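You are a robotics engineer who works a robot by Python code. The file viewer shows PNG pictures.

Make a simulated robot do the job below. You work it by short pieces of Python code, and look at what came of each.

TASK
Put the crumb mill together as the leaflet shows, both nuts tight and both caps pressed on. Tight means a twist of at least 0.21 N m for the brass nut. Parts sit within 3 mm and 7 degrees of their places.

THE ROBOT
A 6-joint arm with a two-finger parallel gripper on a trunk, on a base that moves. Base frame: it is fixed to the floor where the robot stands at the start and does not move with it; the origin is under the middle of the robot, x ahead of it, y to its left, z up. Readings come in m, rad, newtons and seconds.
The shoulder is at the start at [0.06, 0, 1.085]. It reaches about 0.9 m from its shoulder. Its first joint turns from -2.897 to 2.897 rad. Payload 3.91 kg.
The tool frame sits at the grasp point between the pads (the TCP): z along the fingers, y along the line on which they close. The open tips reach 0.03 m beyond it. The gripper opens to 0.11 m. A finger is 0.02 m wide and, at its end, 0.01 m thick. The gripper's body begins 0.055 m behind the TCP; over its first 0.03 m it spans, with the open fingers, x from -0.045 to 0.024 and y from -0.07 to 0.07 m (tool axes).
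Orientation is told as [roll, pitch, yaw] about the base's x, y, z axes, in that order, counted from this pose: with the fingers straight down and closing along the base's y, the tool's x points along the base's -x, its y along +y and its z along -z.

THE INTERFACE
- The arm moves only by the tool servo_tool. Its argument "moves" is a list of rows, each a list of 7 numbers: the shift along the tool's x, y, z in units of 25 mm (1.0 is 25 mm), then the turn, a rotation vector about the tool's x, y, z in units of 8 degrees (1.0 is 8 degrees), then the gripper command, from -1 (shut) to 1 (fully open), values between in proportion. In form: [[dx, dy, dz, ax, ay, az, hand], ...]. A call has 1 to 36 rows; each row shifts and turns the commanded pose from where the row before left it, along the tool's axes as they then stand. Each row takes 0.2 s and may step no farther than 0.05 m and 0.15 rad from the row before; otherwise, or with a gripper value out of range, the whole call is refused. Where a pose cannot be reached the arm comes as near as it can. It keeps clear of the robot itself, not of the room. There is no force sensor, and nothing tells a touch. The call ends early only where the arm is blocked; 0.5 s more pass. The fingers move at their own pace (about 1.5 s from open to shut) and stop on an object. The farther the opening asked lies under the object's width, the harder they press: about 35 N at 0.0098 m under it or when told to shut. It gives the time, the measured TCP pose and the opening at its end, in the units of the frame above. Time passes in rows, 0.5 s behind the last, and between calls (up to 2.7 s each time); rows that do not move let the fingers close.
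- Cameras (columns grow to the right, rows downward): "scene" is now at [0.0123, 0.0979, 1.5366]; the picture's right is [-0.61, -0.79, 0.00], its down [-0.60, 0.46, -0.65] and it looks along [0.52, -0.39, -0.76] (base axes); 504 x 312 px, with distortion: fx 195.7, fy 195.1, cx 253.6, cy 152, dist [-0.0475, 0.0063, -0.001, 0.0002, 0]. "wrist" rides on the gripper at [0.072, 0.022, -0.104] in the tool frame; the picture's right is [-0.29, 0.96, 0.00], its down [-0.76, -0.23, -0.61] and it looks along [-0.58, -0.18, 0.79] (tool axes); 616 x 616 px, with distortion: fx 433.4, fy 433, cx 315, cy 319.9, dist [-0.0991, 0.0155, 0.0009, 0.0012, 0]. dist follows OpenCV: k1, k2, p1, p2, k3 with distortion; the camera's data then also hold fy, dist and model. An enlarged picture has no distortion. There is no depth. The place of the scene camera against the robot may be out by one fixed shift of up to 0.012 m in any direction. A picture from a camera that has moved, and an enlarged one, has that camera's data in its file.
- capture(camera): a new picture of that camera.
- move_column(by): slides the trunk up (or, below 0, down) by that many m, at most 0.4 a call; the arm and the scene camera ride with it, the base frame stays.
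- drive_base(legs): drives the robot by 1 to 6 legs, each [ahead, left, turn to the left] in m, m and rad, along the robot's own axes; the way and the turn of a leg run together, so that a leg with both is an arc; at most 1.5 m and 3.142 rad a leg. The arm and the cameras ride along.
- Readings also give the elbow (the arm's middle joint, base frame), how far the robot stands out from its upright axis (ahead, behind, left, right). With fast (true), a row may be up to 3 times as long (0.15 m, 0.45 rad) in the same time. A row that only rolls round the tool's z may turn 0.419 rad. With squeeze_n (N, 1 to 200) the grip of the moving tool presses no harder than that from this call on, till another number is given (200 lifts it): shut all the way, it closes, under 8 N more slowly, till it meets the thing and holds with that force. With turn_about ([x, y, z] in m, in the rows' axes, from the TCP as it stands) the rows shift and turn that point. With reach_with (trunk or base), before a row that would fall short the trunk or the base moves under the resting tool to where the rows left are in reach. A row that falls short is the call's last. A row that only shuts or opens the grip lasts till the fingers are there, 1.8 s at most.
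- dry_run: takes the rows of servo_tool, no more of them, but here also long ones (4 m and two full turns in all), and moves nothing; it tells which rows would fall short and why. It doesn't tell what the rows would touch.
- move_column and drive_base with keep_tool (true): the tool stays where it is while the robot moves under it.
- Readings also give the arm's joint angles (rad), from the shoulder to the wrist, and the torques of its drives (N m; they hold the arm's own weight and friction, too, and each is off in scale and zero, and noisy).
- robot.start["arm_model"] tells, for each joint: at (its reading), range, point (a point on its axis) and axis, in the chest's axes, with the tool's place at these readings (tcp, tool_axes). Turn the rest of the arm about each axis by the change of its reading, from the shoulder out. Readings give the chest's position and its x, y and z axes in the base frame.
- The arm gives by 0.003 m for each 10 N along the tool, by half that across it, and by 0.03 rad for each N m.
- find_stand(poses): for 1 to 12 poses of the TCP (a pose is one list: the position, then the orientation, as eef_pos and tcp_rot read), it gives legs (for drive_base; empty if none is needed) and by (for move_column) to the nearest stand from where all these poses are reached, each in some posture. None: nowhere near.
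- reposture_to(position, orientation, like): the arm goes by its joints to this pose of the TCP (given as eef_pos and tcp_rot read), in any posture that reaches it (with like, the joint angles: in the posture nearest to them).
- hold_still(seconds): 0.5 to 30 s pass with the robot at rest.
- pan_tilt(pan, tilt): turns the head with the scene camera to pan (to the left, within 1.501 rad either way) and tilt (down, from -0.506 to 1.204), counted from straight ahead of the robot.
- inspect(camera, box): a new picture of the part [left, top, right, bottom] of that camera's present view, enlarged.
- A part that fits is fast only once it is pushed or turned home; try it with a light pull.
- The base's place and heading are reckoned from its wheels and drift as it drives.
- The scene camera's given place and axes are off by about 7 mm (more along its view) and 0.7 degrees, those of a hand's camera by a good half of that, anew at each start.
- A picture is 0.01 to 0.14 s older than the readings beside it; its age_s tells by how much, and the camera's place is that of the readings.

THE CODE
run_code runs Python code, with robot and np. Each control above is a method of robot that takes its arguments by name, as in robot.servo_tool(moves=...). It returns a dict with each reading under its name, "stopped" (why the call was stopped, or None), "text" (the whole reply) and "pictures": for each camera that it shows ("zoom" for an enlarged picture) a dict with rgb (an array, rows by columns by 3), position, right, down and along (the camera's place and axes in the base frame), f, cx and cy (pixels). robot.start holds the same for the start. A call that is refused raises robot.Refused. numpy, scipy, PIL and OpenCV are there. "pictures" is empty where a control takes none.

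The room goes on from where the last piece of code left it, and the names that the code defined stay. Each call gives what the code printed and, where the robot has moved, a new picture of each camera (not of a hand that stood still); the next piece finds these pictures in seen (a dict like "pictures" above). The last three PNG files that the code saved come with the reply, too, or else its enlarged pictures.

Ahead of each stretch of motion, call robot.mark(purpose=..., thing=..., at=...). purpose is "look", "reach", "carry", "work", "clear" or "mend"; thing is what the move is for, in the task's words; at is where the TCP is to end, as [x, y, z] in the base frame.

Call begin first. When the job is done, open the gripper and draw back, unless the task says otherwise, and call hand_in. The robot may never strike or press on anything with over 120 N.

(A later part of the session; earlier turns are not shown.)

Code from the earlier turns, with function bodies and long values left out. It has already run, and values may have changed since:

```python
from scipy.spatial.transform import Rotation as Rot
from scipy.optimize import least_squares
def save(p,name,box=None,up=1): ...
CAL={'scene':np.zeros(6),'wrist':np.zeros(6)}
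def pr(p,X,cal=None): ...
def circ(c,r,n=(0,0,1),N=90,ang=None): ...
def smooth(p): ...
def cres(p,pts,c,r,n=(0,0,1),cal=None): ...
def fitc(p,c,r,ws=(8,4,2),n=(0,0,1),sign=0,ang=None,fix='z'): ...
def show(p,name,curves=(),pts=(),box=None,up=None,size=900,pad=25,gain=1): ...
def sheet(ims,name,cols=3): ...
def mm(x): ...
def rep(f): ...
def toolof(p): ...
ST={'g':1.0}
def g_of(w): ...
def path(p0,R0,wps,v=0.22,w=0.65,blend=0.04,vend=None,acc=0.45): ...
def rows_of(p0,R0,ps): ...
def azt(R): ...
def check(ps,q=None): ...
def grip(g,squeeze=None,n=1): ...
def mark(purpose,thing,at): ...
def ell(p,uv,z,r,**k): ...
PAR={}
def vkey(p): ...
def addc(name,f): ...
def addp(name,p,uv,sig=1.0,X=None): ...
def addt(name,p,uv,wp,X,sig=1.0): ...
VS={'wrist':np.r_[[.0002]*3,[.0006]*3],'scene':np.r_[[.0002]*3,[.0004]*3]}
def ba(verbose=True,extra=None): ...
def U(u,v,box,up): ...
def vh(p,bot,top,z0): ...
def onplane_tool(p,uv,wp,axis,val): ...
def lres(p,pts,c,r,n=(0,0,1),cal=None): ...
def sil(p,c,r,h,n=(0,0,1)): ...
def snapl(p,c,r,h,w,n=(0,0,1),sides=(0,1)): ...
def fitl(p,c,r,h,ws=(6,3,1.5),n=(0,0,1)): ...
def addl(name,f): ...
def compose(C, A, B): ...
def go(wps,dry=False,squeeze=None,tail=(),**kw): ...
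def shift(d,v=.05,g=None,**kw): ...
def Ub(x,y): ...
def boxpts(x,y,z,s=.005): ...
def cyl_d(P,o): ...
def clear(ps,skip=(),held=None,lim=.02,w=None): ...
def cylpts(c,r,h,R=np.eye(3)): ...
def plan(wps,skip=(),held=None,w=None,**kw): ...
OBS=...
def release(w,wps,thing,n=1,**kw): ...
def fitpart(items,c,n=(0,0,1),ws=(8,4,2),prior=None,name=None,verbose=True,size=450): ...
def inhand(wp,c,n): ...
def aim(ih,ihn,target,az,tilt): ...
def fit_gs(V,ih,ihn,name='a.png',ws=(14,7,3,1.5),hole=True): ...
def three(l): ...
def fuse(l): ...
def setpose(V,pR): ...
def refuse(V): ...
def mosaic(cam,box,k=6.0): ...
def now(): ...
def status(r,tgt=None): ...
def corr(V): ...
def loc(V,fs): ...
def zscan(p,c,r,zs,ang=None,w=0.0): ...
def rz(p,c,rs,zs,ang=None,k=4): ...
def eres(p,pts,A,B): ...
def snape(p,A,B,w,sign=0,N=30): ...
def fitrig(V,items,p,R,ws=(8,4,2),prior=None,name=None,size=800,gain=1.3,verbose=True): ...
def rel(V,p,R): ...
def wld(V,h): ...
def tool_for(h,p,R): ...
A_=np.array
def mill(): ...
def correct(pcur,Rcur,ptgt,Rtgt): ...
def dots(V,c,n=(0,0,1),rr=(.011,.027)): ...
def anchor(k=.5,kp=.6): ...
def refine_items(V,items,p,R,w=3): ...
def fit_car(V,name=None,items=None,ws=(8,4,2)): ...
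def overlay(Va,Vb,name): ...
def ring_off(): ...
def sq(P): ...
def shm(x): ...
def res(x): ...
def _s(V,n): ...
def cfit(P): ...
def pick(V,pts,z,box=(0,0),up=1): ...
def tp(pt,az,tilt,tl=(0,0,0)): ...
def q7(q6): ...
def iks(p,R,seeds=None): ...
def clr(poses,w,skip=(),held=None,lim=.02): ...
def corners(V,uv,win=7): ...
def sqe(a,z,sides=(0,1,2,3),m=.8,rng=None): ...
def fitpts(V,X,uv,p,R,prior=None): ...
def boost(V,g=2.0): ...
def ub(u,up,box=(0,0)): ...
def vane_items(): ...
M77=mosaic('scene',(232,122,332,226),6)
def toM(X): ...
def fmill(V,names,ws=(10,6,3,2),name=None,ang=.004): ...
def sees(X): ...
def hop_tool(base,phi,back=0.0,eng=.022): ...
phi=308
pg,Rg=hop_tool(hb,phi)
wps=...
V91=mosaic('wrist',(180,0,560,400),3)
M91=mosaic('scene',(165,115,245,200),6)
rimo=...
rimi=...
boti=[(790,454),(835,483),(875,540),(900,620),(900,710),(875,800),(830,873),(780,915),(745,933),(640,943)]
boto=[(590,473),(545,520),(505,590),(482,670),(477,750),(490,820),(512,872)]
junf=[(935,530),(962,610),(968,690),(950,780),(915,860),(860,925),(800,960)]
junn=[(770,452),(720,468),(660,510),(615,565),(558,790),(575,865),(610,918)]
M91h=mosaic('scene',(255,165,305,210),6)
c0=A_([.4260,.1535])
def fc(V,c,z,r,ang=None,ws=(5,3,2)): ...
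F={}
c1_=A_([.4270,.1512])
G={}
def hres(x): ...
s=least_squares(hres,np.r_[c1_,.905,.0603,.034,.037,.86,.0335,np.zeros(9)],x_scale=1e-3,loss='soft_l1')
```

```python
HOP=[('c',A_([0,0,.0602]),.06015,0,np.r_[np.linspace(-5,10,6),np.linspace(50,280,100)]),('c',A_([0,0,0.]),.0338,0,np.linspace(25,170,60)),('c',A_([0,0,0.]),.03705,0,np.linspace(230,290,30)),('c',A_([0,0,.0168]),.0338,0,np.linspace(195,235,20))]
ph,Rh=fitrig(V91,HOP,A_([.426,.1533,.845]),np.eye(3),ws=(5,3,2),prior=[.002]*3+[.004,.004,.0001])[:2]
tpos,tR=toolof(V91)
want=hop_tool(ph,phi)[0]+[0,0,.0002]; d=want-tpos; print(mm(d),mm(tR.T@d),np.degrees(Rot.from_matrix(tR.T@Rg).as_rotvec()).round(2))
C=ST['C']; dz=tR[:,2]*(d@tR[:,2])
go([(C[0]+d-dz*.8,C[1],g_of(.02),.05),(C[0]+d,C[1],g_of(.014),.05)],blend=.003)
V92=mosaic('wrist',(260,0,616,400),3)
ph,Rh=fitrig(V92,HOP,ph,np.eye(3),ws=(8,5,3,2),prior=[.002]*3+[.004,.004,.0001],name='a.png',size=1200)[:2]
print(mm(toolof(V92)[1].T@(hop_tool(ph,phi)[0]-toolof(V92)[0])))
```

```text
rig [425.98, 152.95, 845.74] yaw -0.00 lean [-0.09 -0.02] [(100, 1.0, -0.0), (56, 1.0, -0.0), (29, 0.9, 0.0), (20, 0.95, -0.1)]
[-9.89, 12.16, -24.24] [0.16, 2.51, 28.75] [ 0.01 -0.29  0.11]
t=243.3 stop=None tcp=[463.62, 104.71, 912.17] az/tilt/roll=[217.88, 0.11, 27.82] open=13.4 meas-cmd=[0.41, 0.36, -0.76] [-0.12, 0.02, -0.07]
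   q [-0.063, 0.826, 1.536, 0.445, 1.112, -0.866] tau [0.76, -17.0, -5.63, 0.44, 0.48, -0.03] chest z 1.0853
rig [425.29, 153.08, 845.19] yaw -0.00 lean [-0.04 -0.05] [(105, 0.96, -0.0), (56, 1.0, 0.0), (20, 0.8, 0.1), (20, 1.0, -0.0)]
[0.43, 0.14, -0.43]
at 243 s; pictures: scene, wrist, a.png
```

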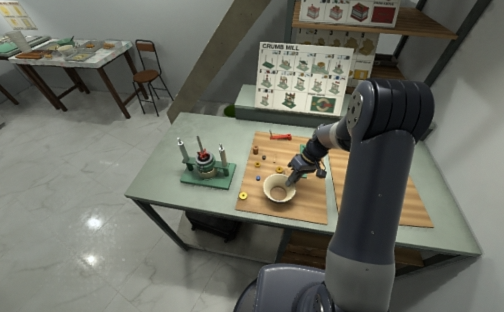

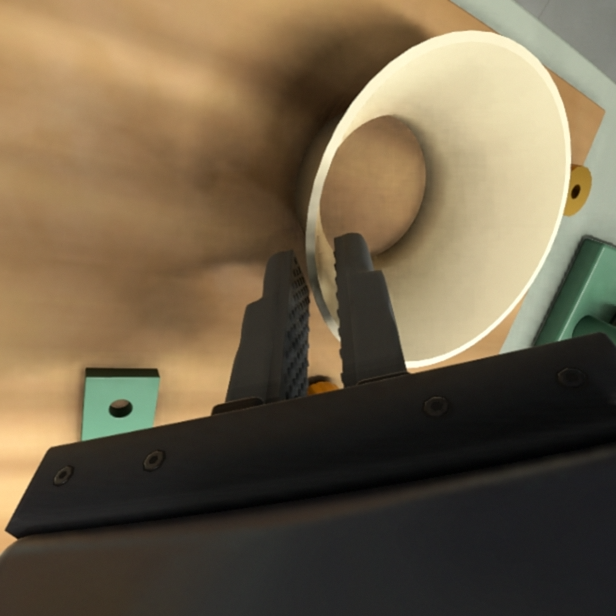

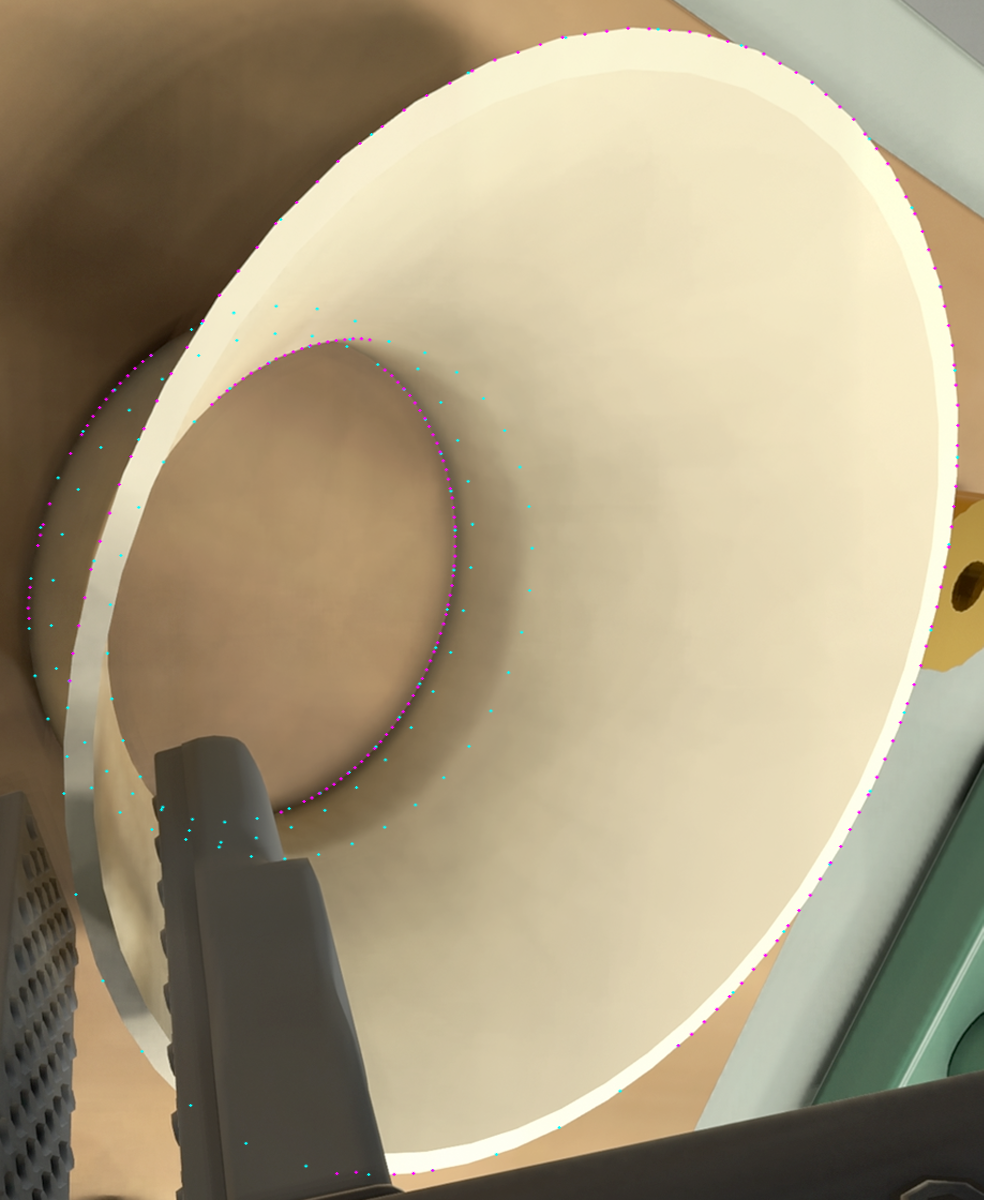

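```python
grip(-1.0,squeeze=22)
V93=mosaic('wrist',(260,0,616,400),3)
ph,Rh=fitrig(V93,HOP,ph,np.eye(3),ws=(12,8,5,3,2),prior=[.002]*3+[.03,.03,.0001],name='a.png',size=1000)[:2]
overlay(V92,V93,'b.png')
```

```text
t=245.1 stop=None tcp=[463.49, 105.46, 911.72] az/tilt/roll=[217.89, 0.25, 27.73] open=2.3 meas-cmd=[0.28, 1.11, -1.21] [-0.26, 0.05, -0.01]
   q [-0.066, 0.826, 1.534, 0.442, 1.112, -0.86] tau [0.55, -16.97, -5.19, 0.39, 0.46, 0.09] chest z 1.0854
rig [426.86, 158.26, 841.76] yaw -0.04 lean [-5.06 -0.91] [(42, 0.83, -0.1), (32, 0.75, 0.5), (17, 0.65, 0.2)]
at 245 s; pictures: scene, wrist, a.png, b.png
```

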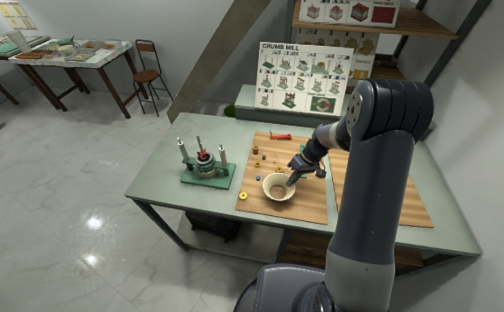

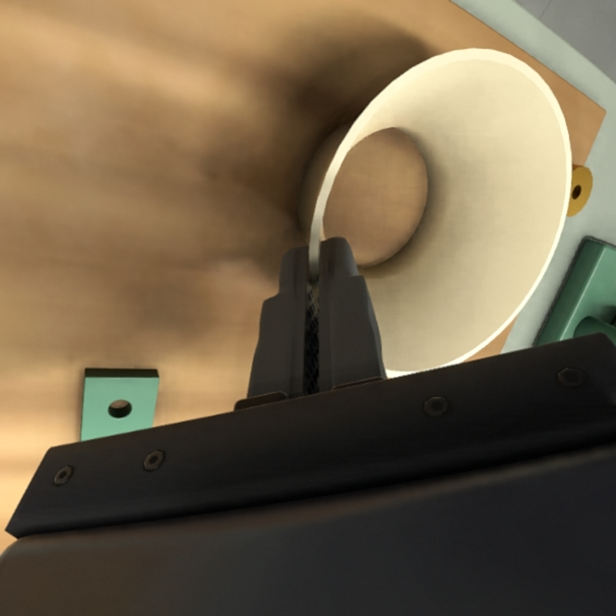

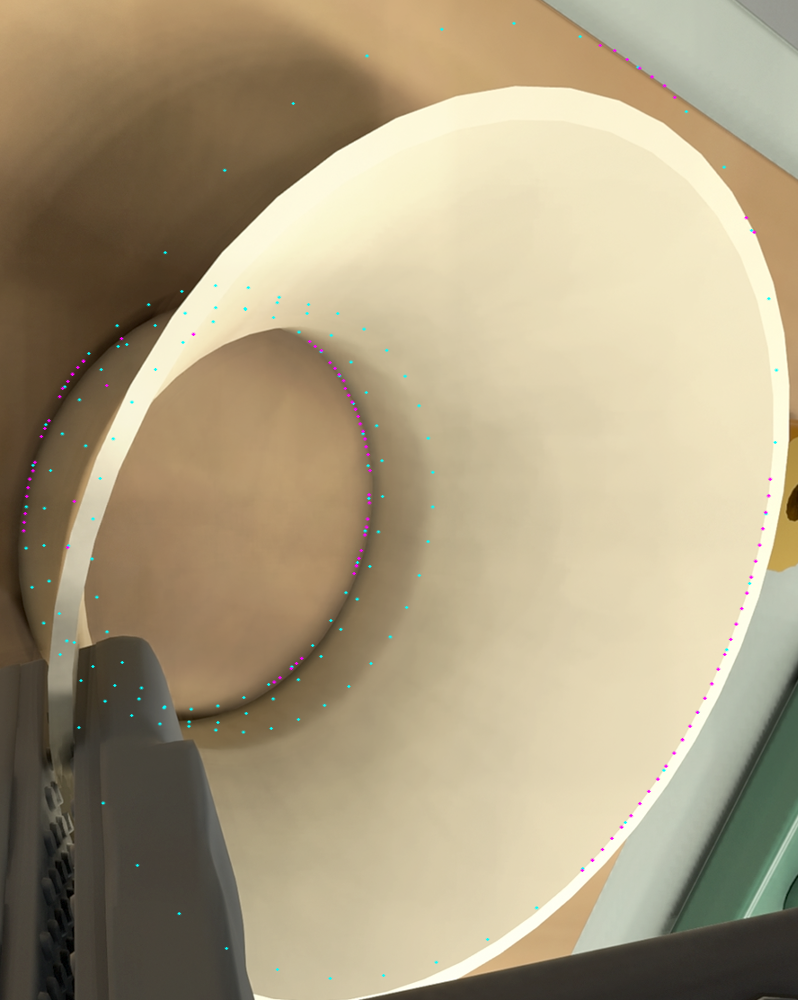

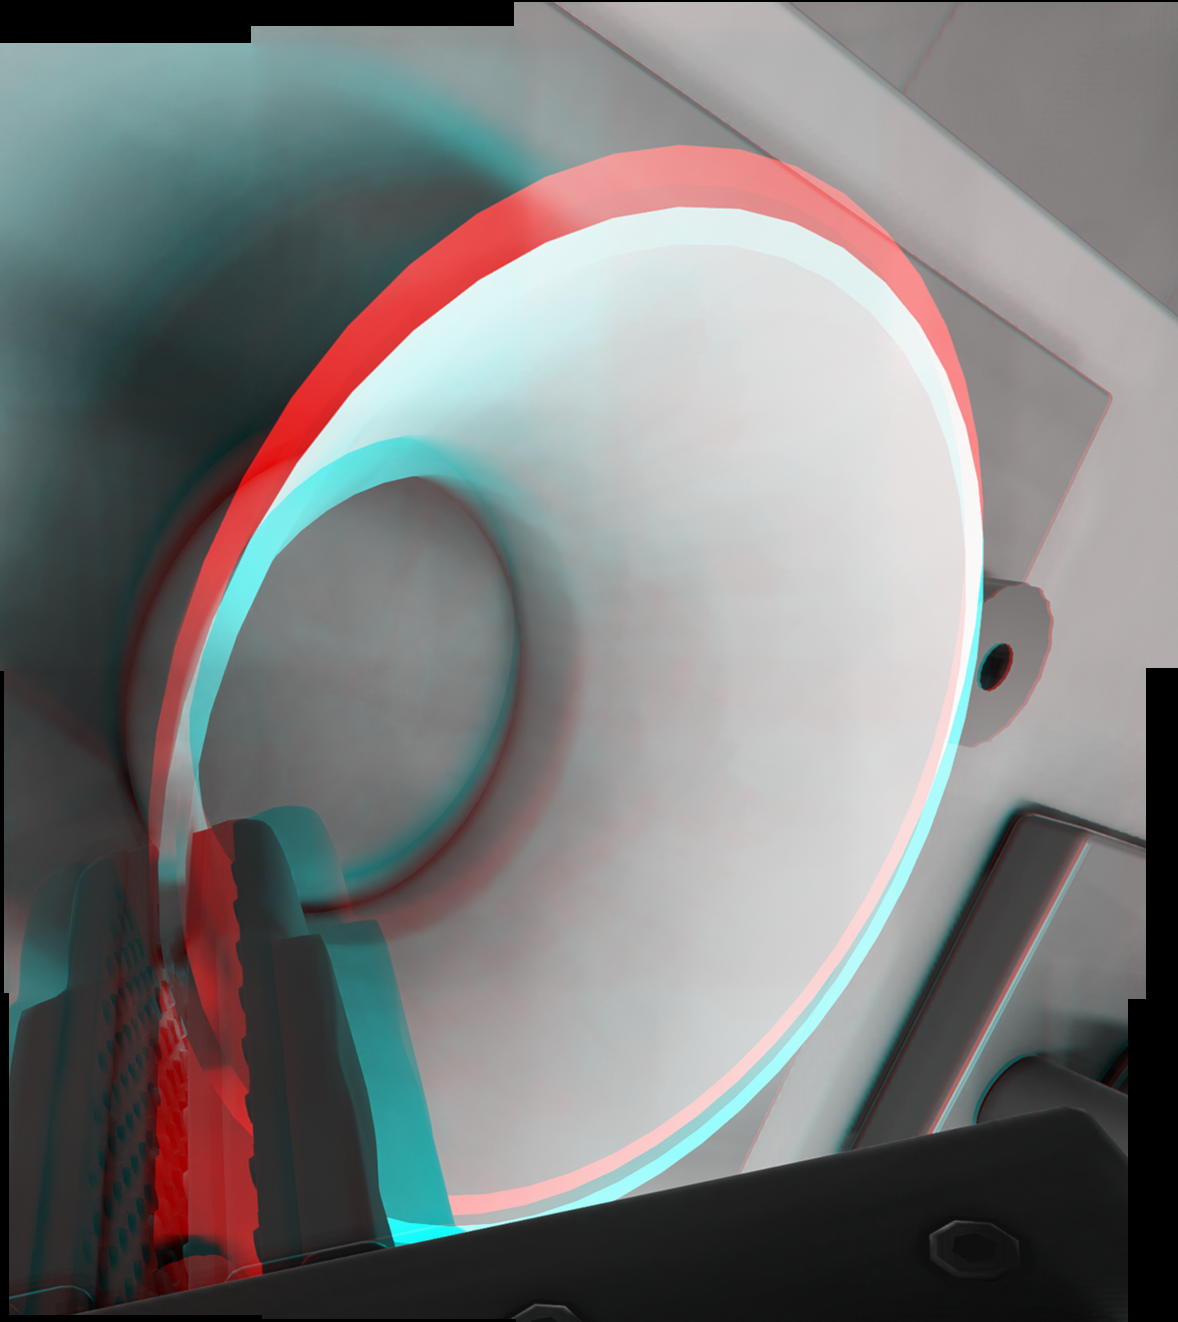

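```python
def fit_pts(V,sets,p,R,prior=None):
    "sets: (centre,r,pixels)"
    def res(x):
        Rn=Rot.from_rotvec([x[3],x[4],0]).as_matrix()@R; o=[]
        for c,r,uv in sets:
            Q=pr(V,circ(p+x[:3]+Rn@A_(c),r,Rn[:,2],N=720)); uv=A_(uv,float); o.append(np.linalg.norm(uv[:,None]-Q[None],axis=2).min(1))
        return np.concatenate(o+[x/A_(prior or [.02]*3+[.1]*2)])
    s=least_squares(res,np.zeros(5),x_scale=1e-3,diff_step=None,method='trf'); return p+s.x[:3],Rot.from_rotvec([s.x[3],s.x[4],0]).as_matrix()@R
p0=A_([.4253,.1531,.8452])+.0055*A_([np.cos(np.radians(38)),np.sin(np.radians(38)),0])
HOP=[('c',A_([0,0,.0602]),.06015,0,np.r_[np.linspace(65,275,100)]),('c',A_([0,0,0.]),.0338,0,np.linspace(25,170,60)),('c',A_([0,0,0.]),.03705,0,np.linspace(230,290,30)),('c',A_([0,0,.0168]),.0338,0,np.linspace(195,235,20))]
ph,Rh=fitrig(V93,HOP,p0,np.eye(3),ws=(14,10,6,3,2),prior=[.002]*3+[.02,.02,.0001],name='a.png',size=1000)[:2]
```

```text
rig [429.19, 156.3, 845.31] yaw 0.00 lean [ 0.17 -0.17] [(100, 0.98, -0.0), (44, 0.8, -0.1), (30, 0.87, -0.0), (19, 1.0, -0.2)]
at 245 s; pictures: a.png
```

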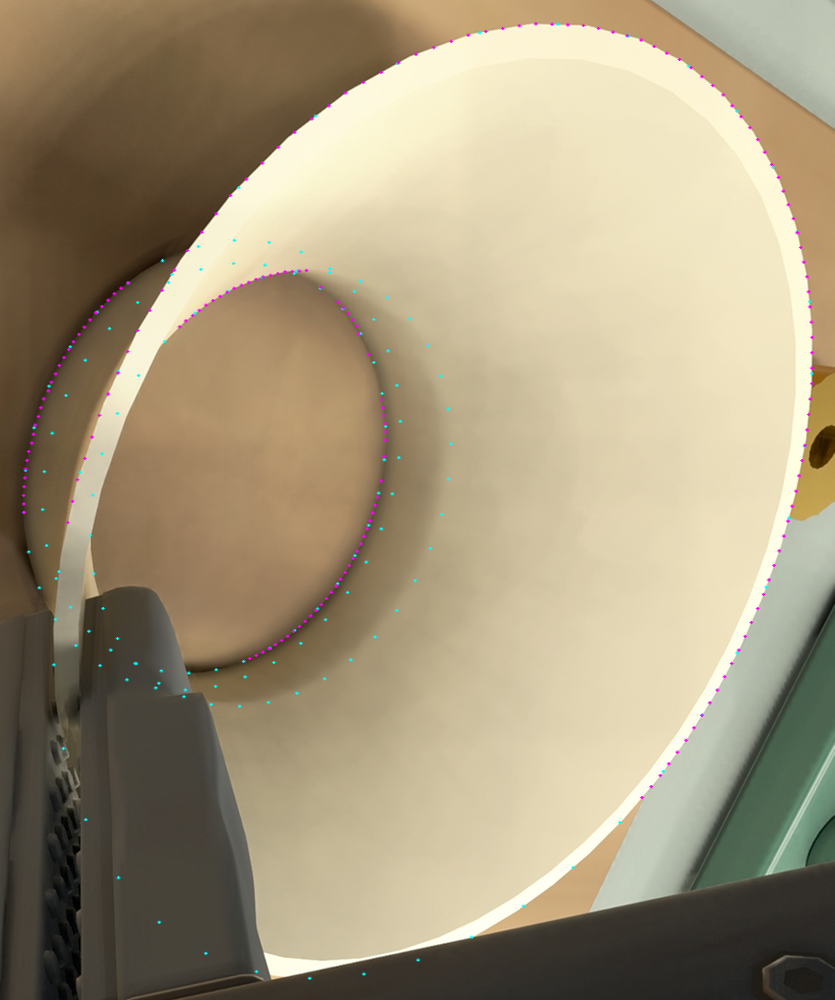

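```python
H=rel(V93,ph,Rh); print(mm(H[0]))
hm=A_([.4752,.4551,.9398])
tgt=tool_for(H,[.4752,.4551,1.086],np.eye(3)); print(mm(tgt[0]),azt(tgt[1]))
OBS.pop('hopper',None)
anchor(kp=.5); C=ST['C']
heldh=np.vstack([cylpts(H[0]+H[1][:,2]*z,r,.001,H[1]) for z,r in ((0,.037),(.016,.037),(.03,.044),(.045,.052),(.06,.06))])
wps=[(C[0]+[0,0,.06],C[1],None,.15),(tgt[0]+[-.03,-.17,-.01],tgt[1],None),(tgt[0]+[0,-.03,.006],tgt[1],None),(tgt[0],tgt[1],None,.1)]
plan(wps,held=heldh,w=.003,blend=.05)
```

```text
[-4.49, 23.25, 87.24]
[509.3, 404.46, 1152.67] (np.float64(217.91), np.float64(0.21), np.float64(27.49))
14 rows
[[-0.06  0.81  1.54  0.44  1.13 -0.86  0.    0.02]
 [-0.06  0.75  1.53  0.43  1.18 -0.83  0.    0.05]
 [-0.08  0.7   1.51  0.42  1.24 -0.79  0.    0.06]
 [-0.12  0.66  1.47  0.43  1.3  -0.72  0.    0.07]
 [-0.17  0.62  1.42  0.43  1.37 -0.64  0.    0.08]
 [-0.22  0.6   1.34  0.44  1.44 -0.55  0.    0.08]
 [-0.27  0.58  1.26  0.44  1.51 -0.47  0.    0.09]
 [-0.32  0.59  1.16  0.45  1.56 -0.38  0.    0.1 ]
 [-0.39  0.64  1.05  0.46  1.6  -0.3   0.    0.11]
 [-0.45  0.7   0.92  0.47  1.62 -0.22  0.    0.13]
 [-0.5   0.78  0.78  0.47  1.66 -0.14  0.    0.15]
 [-0.54  0.84  0.67  0.48  1.68 -0.08  0.    0.1 ]
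 [-0.56  0.88  0.61  0.48  1.69 -0.05  0.    0.06]
 [-0.58  0.9   0.58  0.48  1.69 -0.03  0.    0.03]] max err/step 0.0 0.15
every row is in reach
clearance mm: {'table/held': (11.8, 0.0), 'shaft/held': (16.0, 0.88)}
at 245 s; pictures: scene, wrist
```

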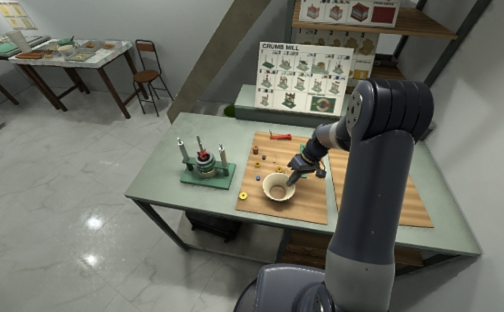

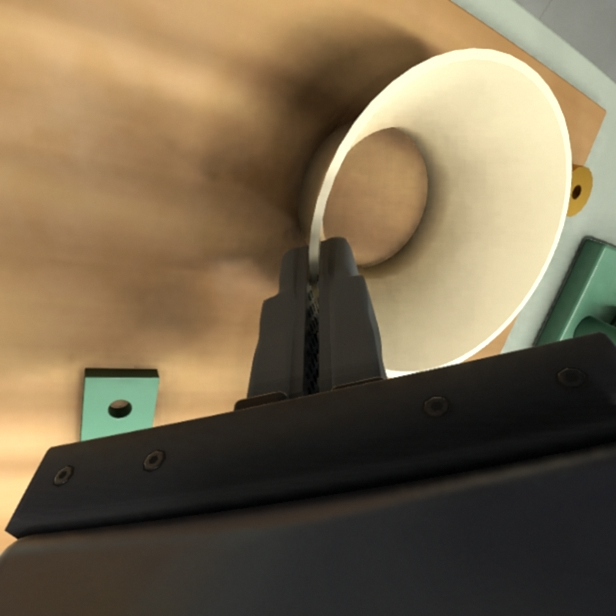

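```python
tg=tgt[0]+[0,0,.005]
wps=[(C[0]+[0,0,.06],C[1],None,.12),(tg+[-.03,-.17,-.005],tgt[1],None),(tg+[0,-.03,.008],tgt[1],None),(tg,tgt[1],None,.1)]
mark('carry','hopper',tgt[0]-[0,0,.146])
go(wps,blend=.05,v=.2,acc=.4)
V94=mosaic('wrist',(200,0,616,400),3)
ph,Rh=fitrig(V94,HOP,*wld(V94,H),ws=(10,6,3,2),prior=[.002]*3+[.02,.02,.0001],name='a.png',size=1000)[:2]
save(V94,'b.png'); M94=mosaic('scene',(155,85,255,200),6); save(M94,'c.png',up=1.6)
```

```text
t=248.9 stop=None tcp=[510.61, 401.69, 1156.94] az/tilt/roll=[217.78, 0.16, 27.48] open=2.1 meas-cmd=[1.3, -2.77, -0.73] [0.01, -0.04, -0.15]
   q [-0.572, 0.897, 0.572, 0.483, 1.703, -0.031] tau [0.9, -21.55, -9.92, 0.76, 0.07, 0.03] chest z 1.0841
rig [476.71, 452.3, 1090.23] yaw -0.15 lean [-0.01  0.07] [(100, 0.99, -0.1), (60, 1.0, 0.2), (30, 1.0, 0.3), (20, 1.0, -0.1)]
at 249 s; pictures: scene, wrist, a.png, b.png, c.png
```

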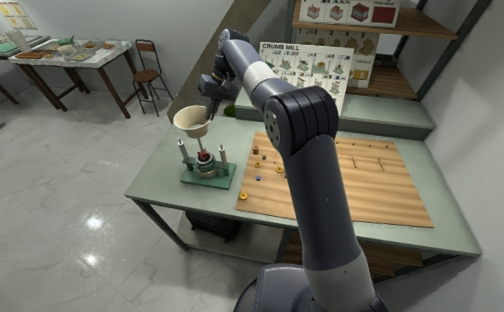

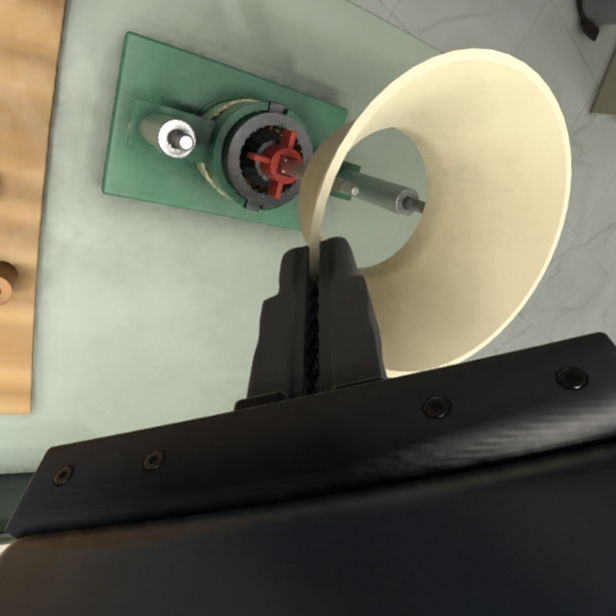

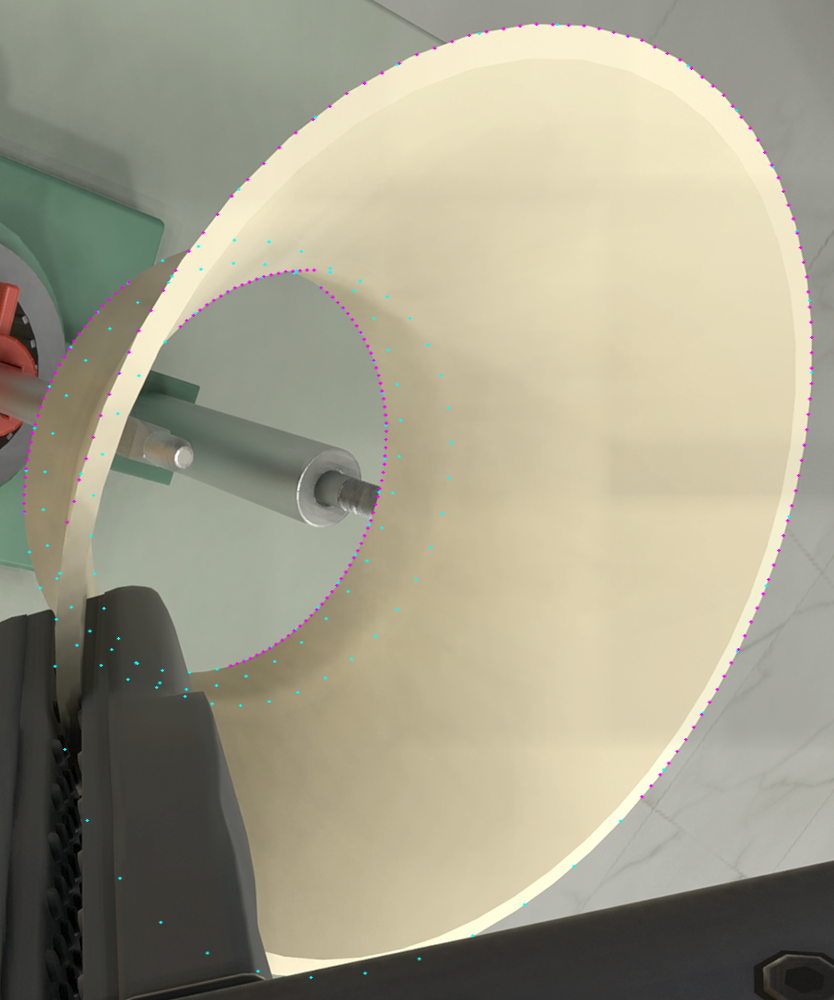

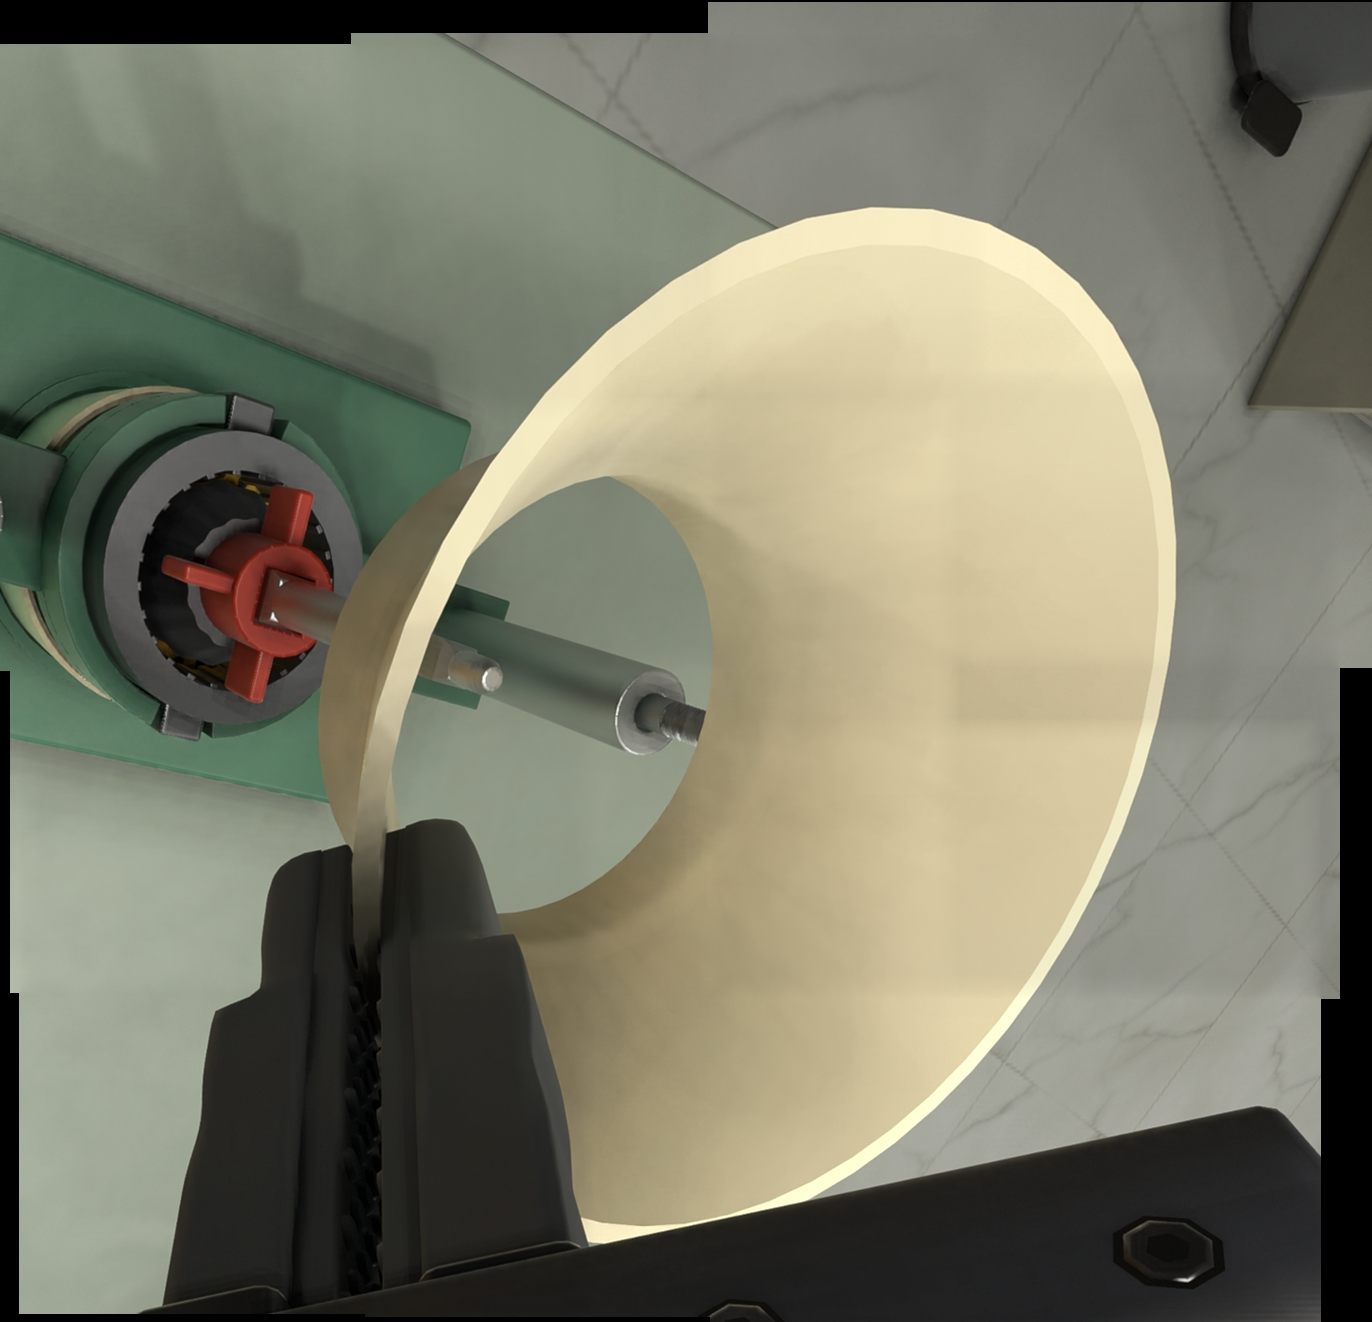

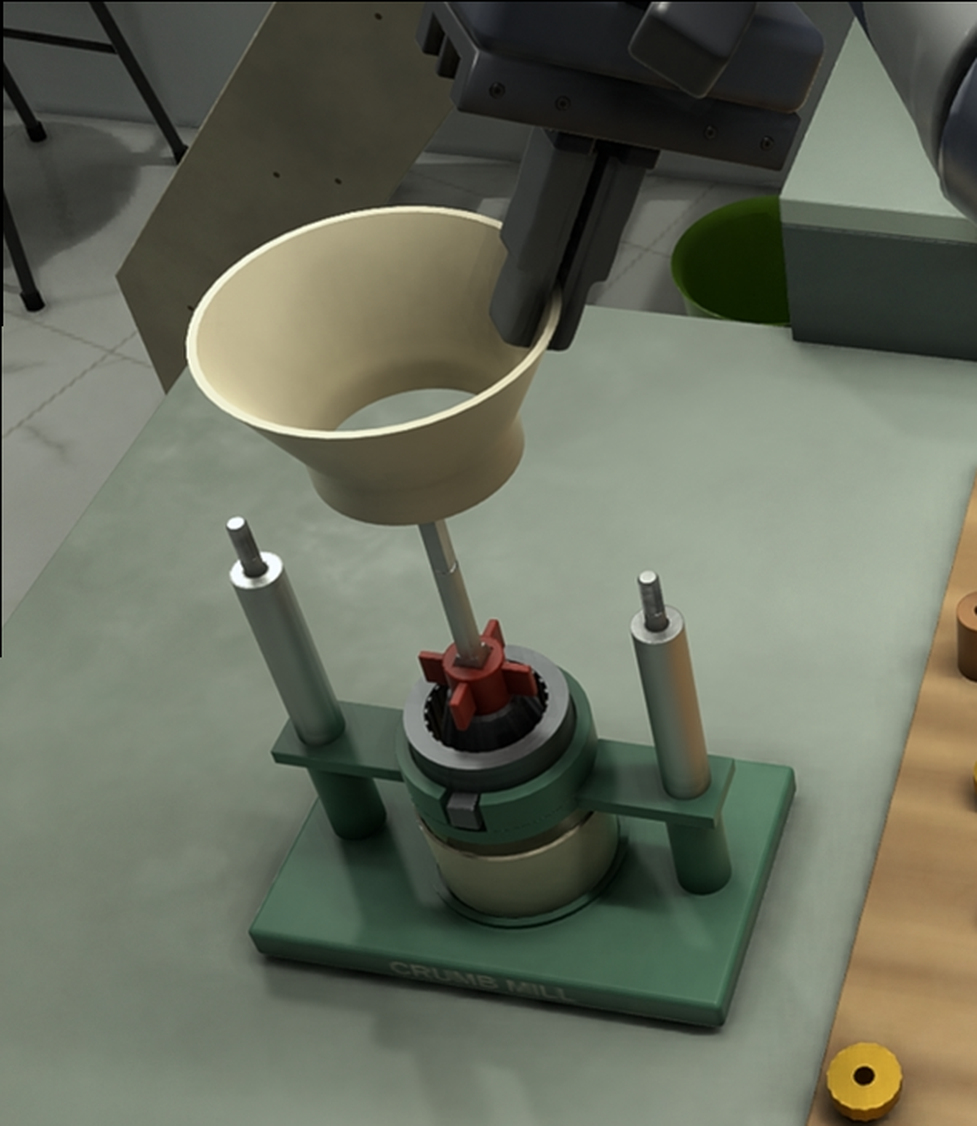

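```python
fr=fitc(V94,A_([.4752,.4551,.9538]),.03305,ws=(10,6,3,2),ang=np.r_[np.linspace(130,380,90)]); print('ring',mm(fr['c']),fr['r'])
d=fr['c']-ph; print(mm(d))
C=ST['C']; dxy=d*[1,1,0]
wps=[(C[0]+dxy+[0,0,-.02],C[1],None,.08),(C[0]+dxy+[0,0,-.11],C[1],None,.1),(C[0]+d+[0,0,.006],C[1],None,.05)]
clear(path(*C,wps,blend=.008),held=heldh,w=.003)
go(wps,blend=.008)
V95=mosaic('wrist',(240,0,616,400),3); V95z=mosaic('wrist',(280,90,450,290),6); M95=mosaic('scene',(175,125,240,190),6)
ph,Rh=fitrig(V95,HOP,*wld(V95,H),ws=(6,3,2),prior=[.002]*3+[.02,.02,.0001])[:2]
save(V95z,'a.png'); save(M95,'b.png',up=2.5)
```

```text
ring [475.72, 454.74, 953.8] 0.0330020976025869
[-1.0, 2.44, -136.43]
clearance mm: {'ringM/held': (5.7, 0.89), 'ssL/held': (7.6, 0.89), 'redM/held': (11.2, 0.67), 'ssR/held': (12.7, 0.89), 'rodL/held': (13.6, 0.67), 'rodR/held': (19.0, 0.67), 'coneM/held': (19.4, 0.89)}
t=251.2 stop=None tcp=[508.08, 405.76, 1027.84] az/tilt/roll=[217.73, 0.24, 27.47] open=2.4 meas-cmd=[-0.22, -1.14, 0.6] [-0.03, 0.01, -0.16]
   q [-0.581, 0.969, 0.829, 0.485, 1.408, -0.176] tau [0.97, -22.03, -8.95, 0.72, 0.03, 0.03] chest z 1.0841
rig [474.14, 456.32, 961.12] yaw -0.16 lean [0.06 0.11] [(98, 0.97, -0.1), (52, 1.0, 0.3), (27, 0.93, 0.4), (20, 1.0, -0.0)]
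at 251 s; pictures: scene, wrist, a.png, b.png
```

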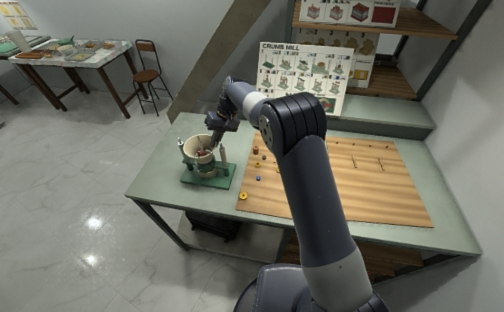

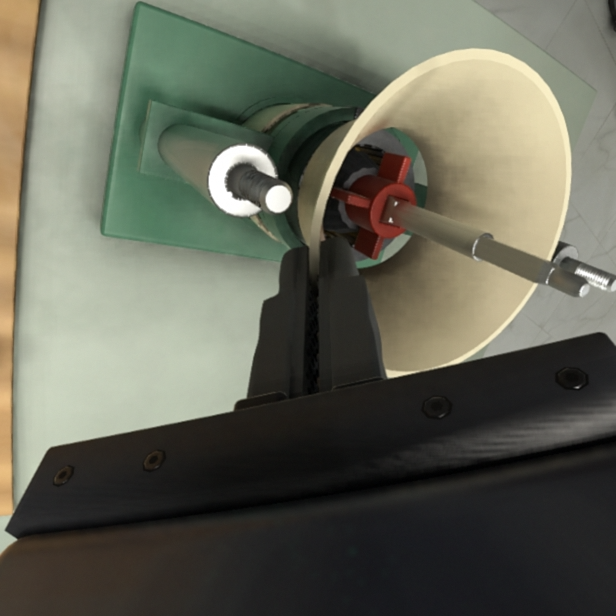

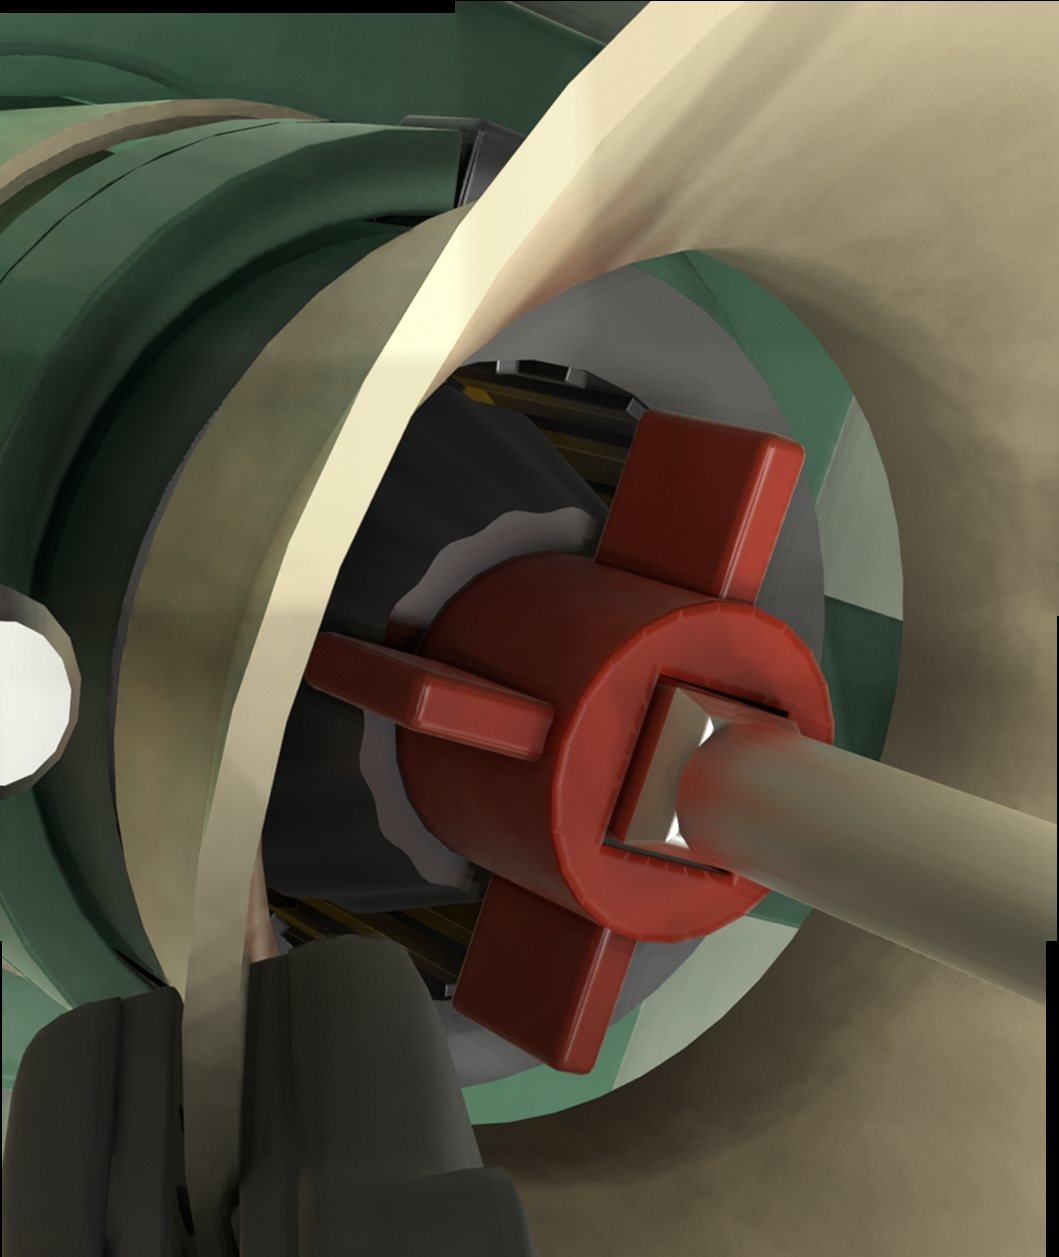

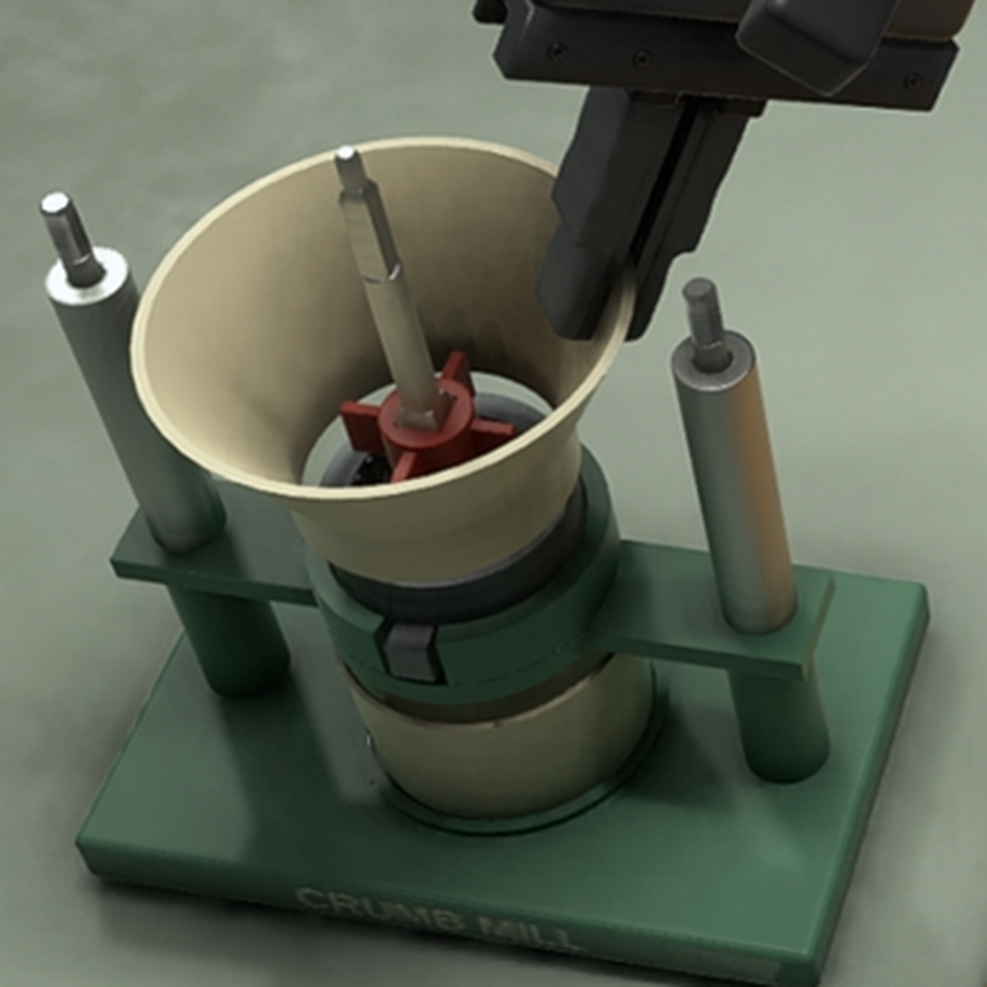

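```python
ringpts=[(640,270),(700,310),(760,378),(812,500),(823,560),(825,620),(700,945),(650,1000),(615,1030),(530,1072),(470,1087),(200,438),(160,500),(128,578),(113,660)]
for z in (.953,.954,.955,.956): pick(V95z,ringpts,z)
c_,r_=pick(V95z,ringpts,.9545)
fr=fitc(V95z,c_,.03305,ws=(4,2),ang=np.r_[np.linspace(2,15,8),np.linspace(42,62,15),np.linspace(98,118,15),np.linspace(138,170,20),np.linspace(250,283,25)],fix='r'); print('ring',mm(fr['c']),fr['rms'])
hz=[('c',A_([0,0,0.]),.0338,0,np.r_[np.linspace(12,65,25),np.linspace(95,165,35)]),('c',A_([0,0,0.]),.03705,0,np.linspace(225,320,50)),('c',A_([0,0,.0168]),.0338,0,np.linspace(195,230,20))]
p2,R2=fitrig(V95z,hz,ph,Rh,ws=(4,2),prior=[.001,.001,.0003,.001,.001,.0001])[:2]
show(V95z,'a.png',curves=[circ(fr['c'],.03305,N=200),circ(p2,.0338,N=200)],pts=fr['pts'],size=1100)
Vt=mosaic('wrist',(195,130,310,230),6); ft=fitc(Vt,PAR['tipR'][:3],.00298,ws=(40,20,8,4,2),fix='r'); print('tipR',mm(ft['c']))
ps_,Rs_=fitrig(M95,[('c',A_([0,0,.0602]),.06015,0,np.r_[np.linspace(0,280,100)]),('c',A_([0,0,0.]),.03705,0,np.linspace(150,290,40))],ph,Rh,ws=(3,2),prior=[.002]*3+[.002,.002,.0001],name='b.png')[:2]
frs=fitc(M95,A_([.4752,.4551,.9538]),.03305,ws=(2,1.5),ang=np.r_[np.linspace(-15,5,10),np.linspace(50,90,20)]); print('ring scene',mm(frs['c']),frs['r'])
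```

```text
[475.19, 455.79, 953.0] 33.23 0.15
[475.14, 455.12, 954.0] 33.05 0.15
[475.09, 454.45, 955.0] 32.87 0.15
[475.03, 453.78, 956.0] 32.68 0.15
[475.11, 454.78, 954.5] 32.96 0.15
ring [474.92, 455.27, 953.56] 0.3132639921897907
rig [474.16, 456.18, 961.44] yaw -0.16 lean [0.04 0.13] [(59, 1.0, 0.0), (47, 0.98, 0.1), (20, 1.0, -0.2)]
tipR [475.17, 374.84, 1043.23]
rig [475.09, 456.41, 961.01] yaw -0.16 lean [0.08 0.15] [(98, 1.0, -0.0), (24, 0.75, 0.1)]
ring scene [476.4, 455.77, 953.8] 0.032114009134333994
at 251 s; pictures: a.png, b.png
```

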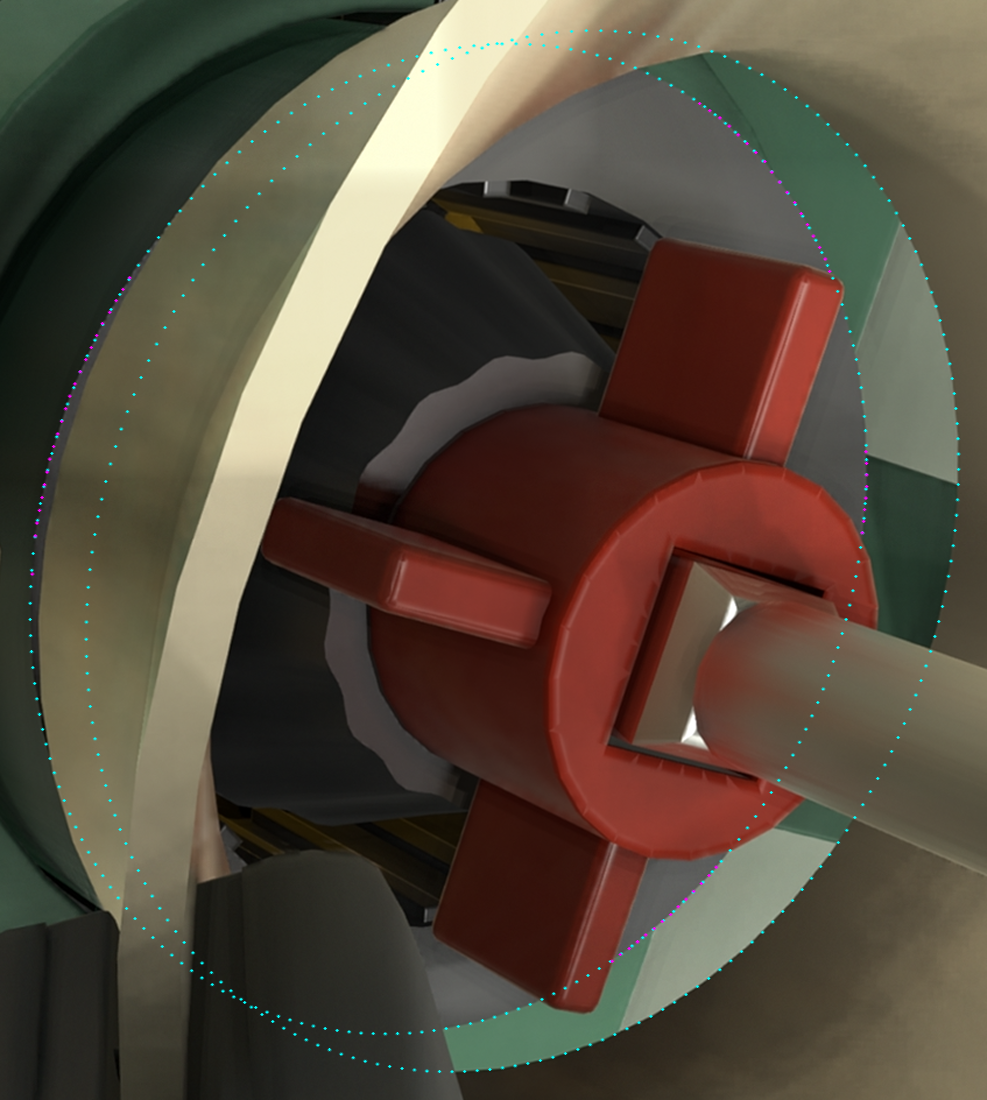

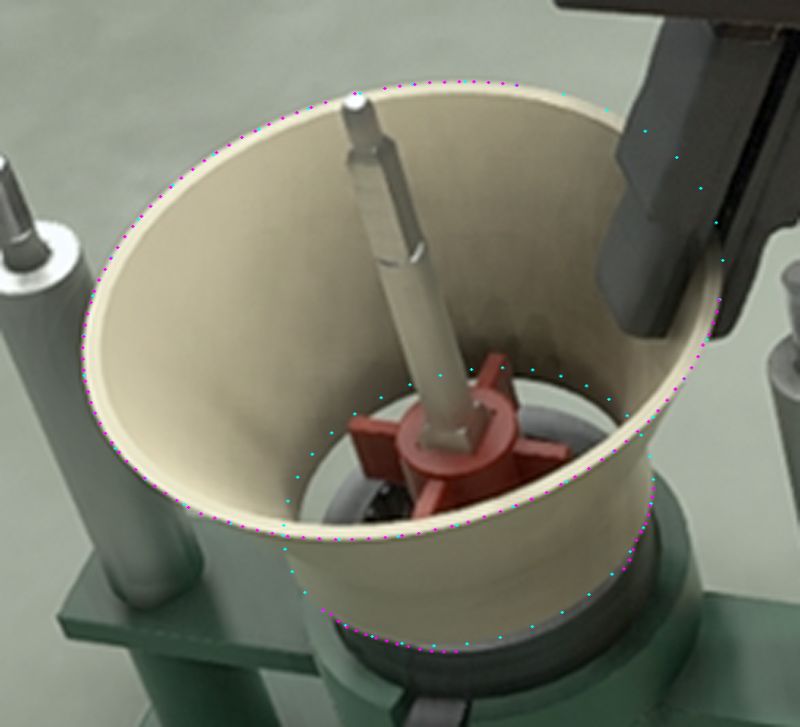

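```python
shift([.0007,-.0011,-.006],.02)
V96z=mosaic('wrist',(280,90,450,290),6); M96=mosaic('scene',(175,125,240,190),6)
p2,R2=fitrig(V96z,hz,*wld(V96z,rel(V95z,p2,R2)),ws=(3,2),prior=[.001,.001,.0003,.001,.001,.0001])[:2]
Vt=mosaic('wrist',(195,130,310,230),6); ft=fitc(Vt,PAR['tipR'][:3],.00298,ws=(40,20,8,4,2),fix='r'); print('tipR',mm(ft['c']))
show(V96z,'a.png',curves=[circ(A_([.47495,.4552,.9537])+ft['c']-A_([.47517,.37484,1.04323]),.03305,N=120)],size=1100)
```

```text
t=252.0 stop=None tcp=[508.7, 404.29, 1021.56] az/tilt/roll=[217.81, 0.22, 27.54] open=2.4 meas-cmd=[-0.3, -1.5, 0.32] [0.03, 0.04, -0.09]
   q [-0.578, 0.974, 0.84, 0.487, 1.396, -0.187] tau [0.95, -21.79, -9.4, 0.76, 0.11, 0.05] chest z 1.0841
rig [474.67, 454.7, 955.31] yaw -0.09 lean [0.07 0.07] [(55, 0.93, -0.0), (39, 0.92, 0.1), (20, 1.0, -0.1)]
tipR [475.36, 374.97, 1042.85]
at 252 s; pictures: scene, wrist, a.png
```

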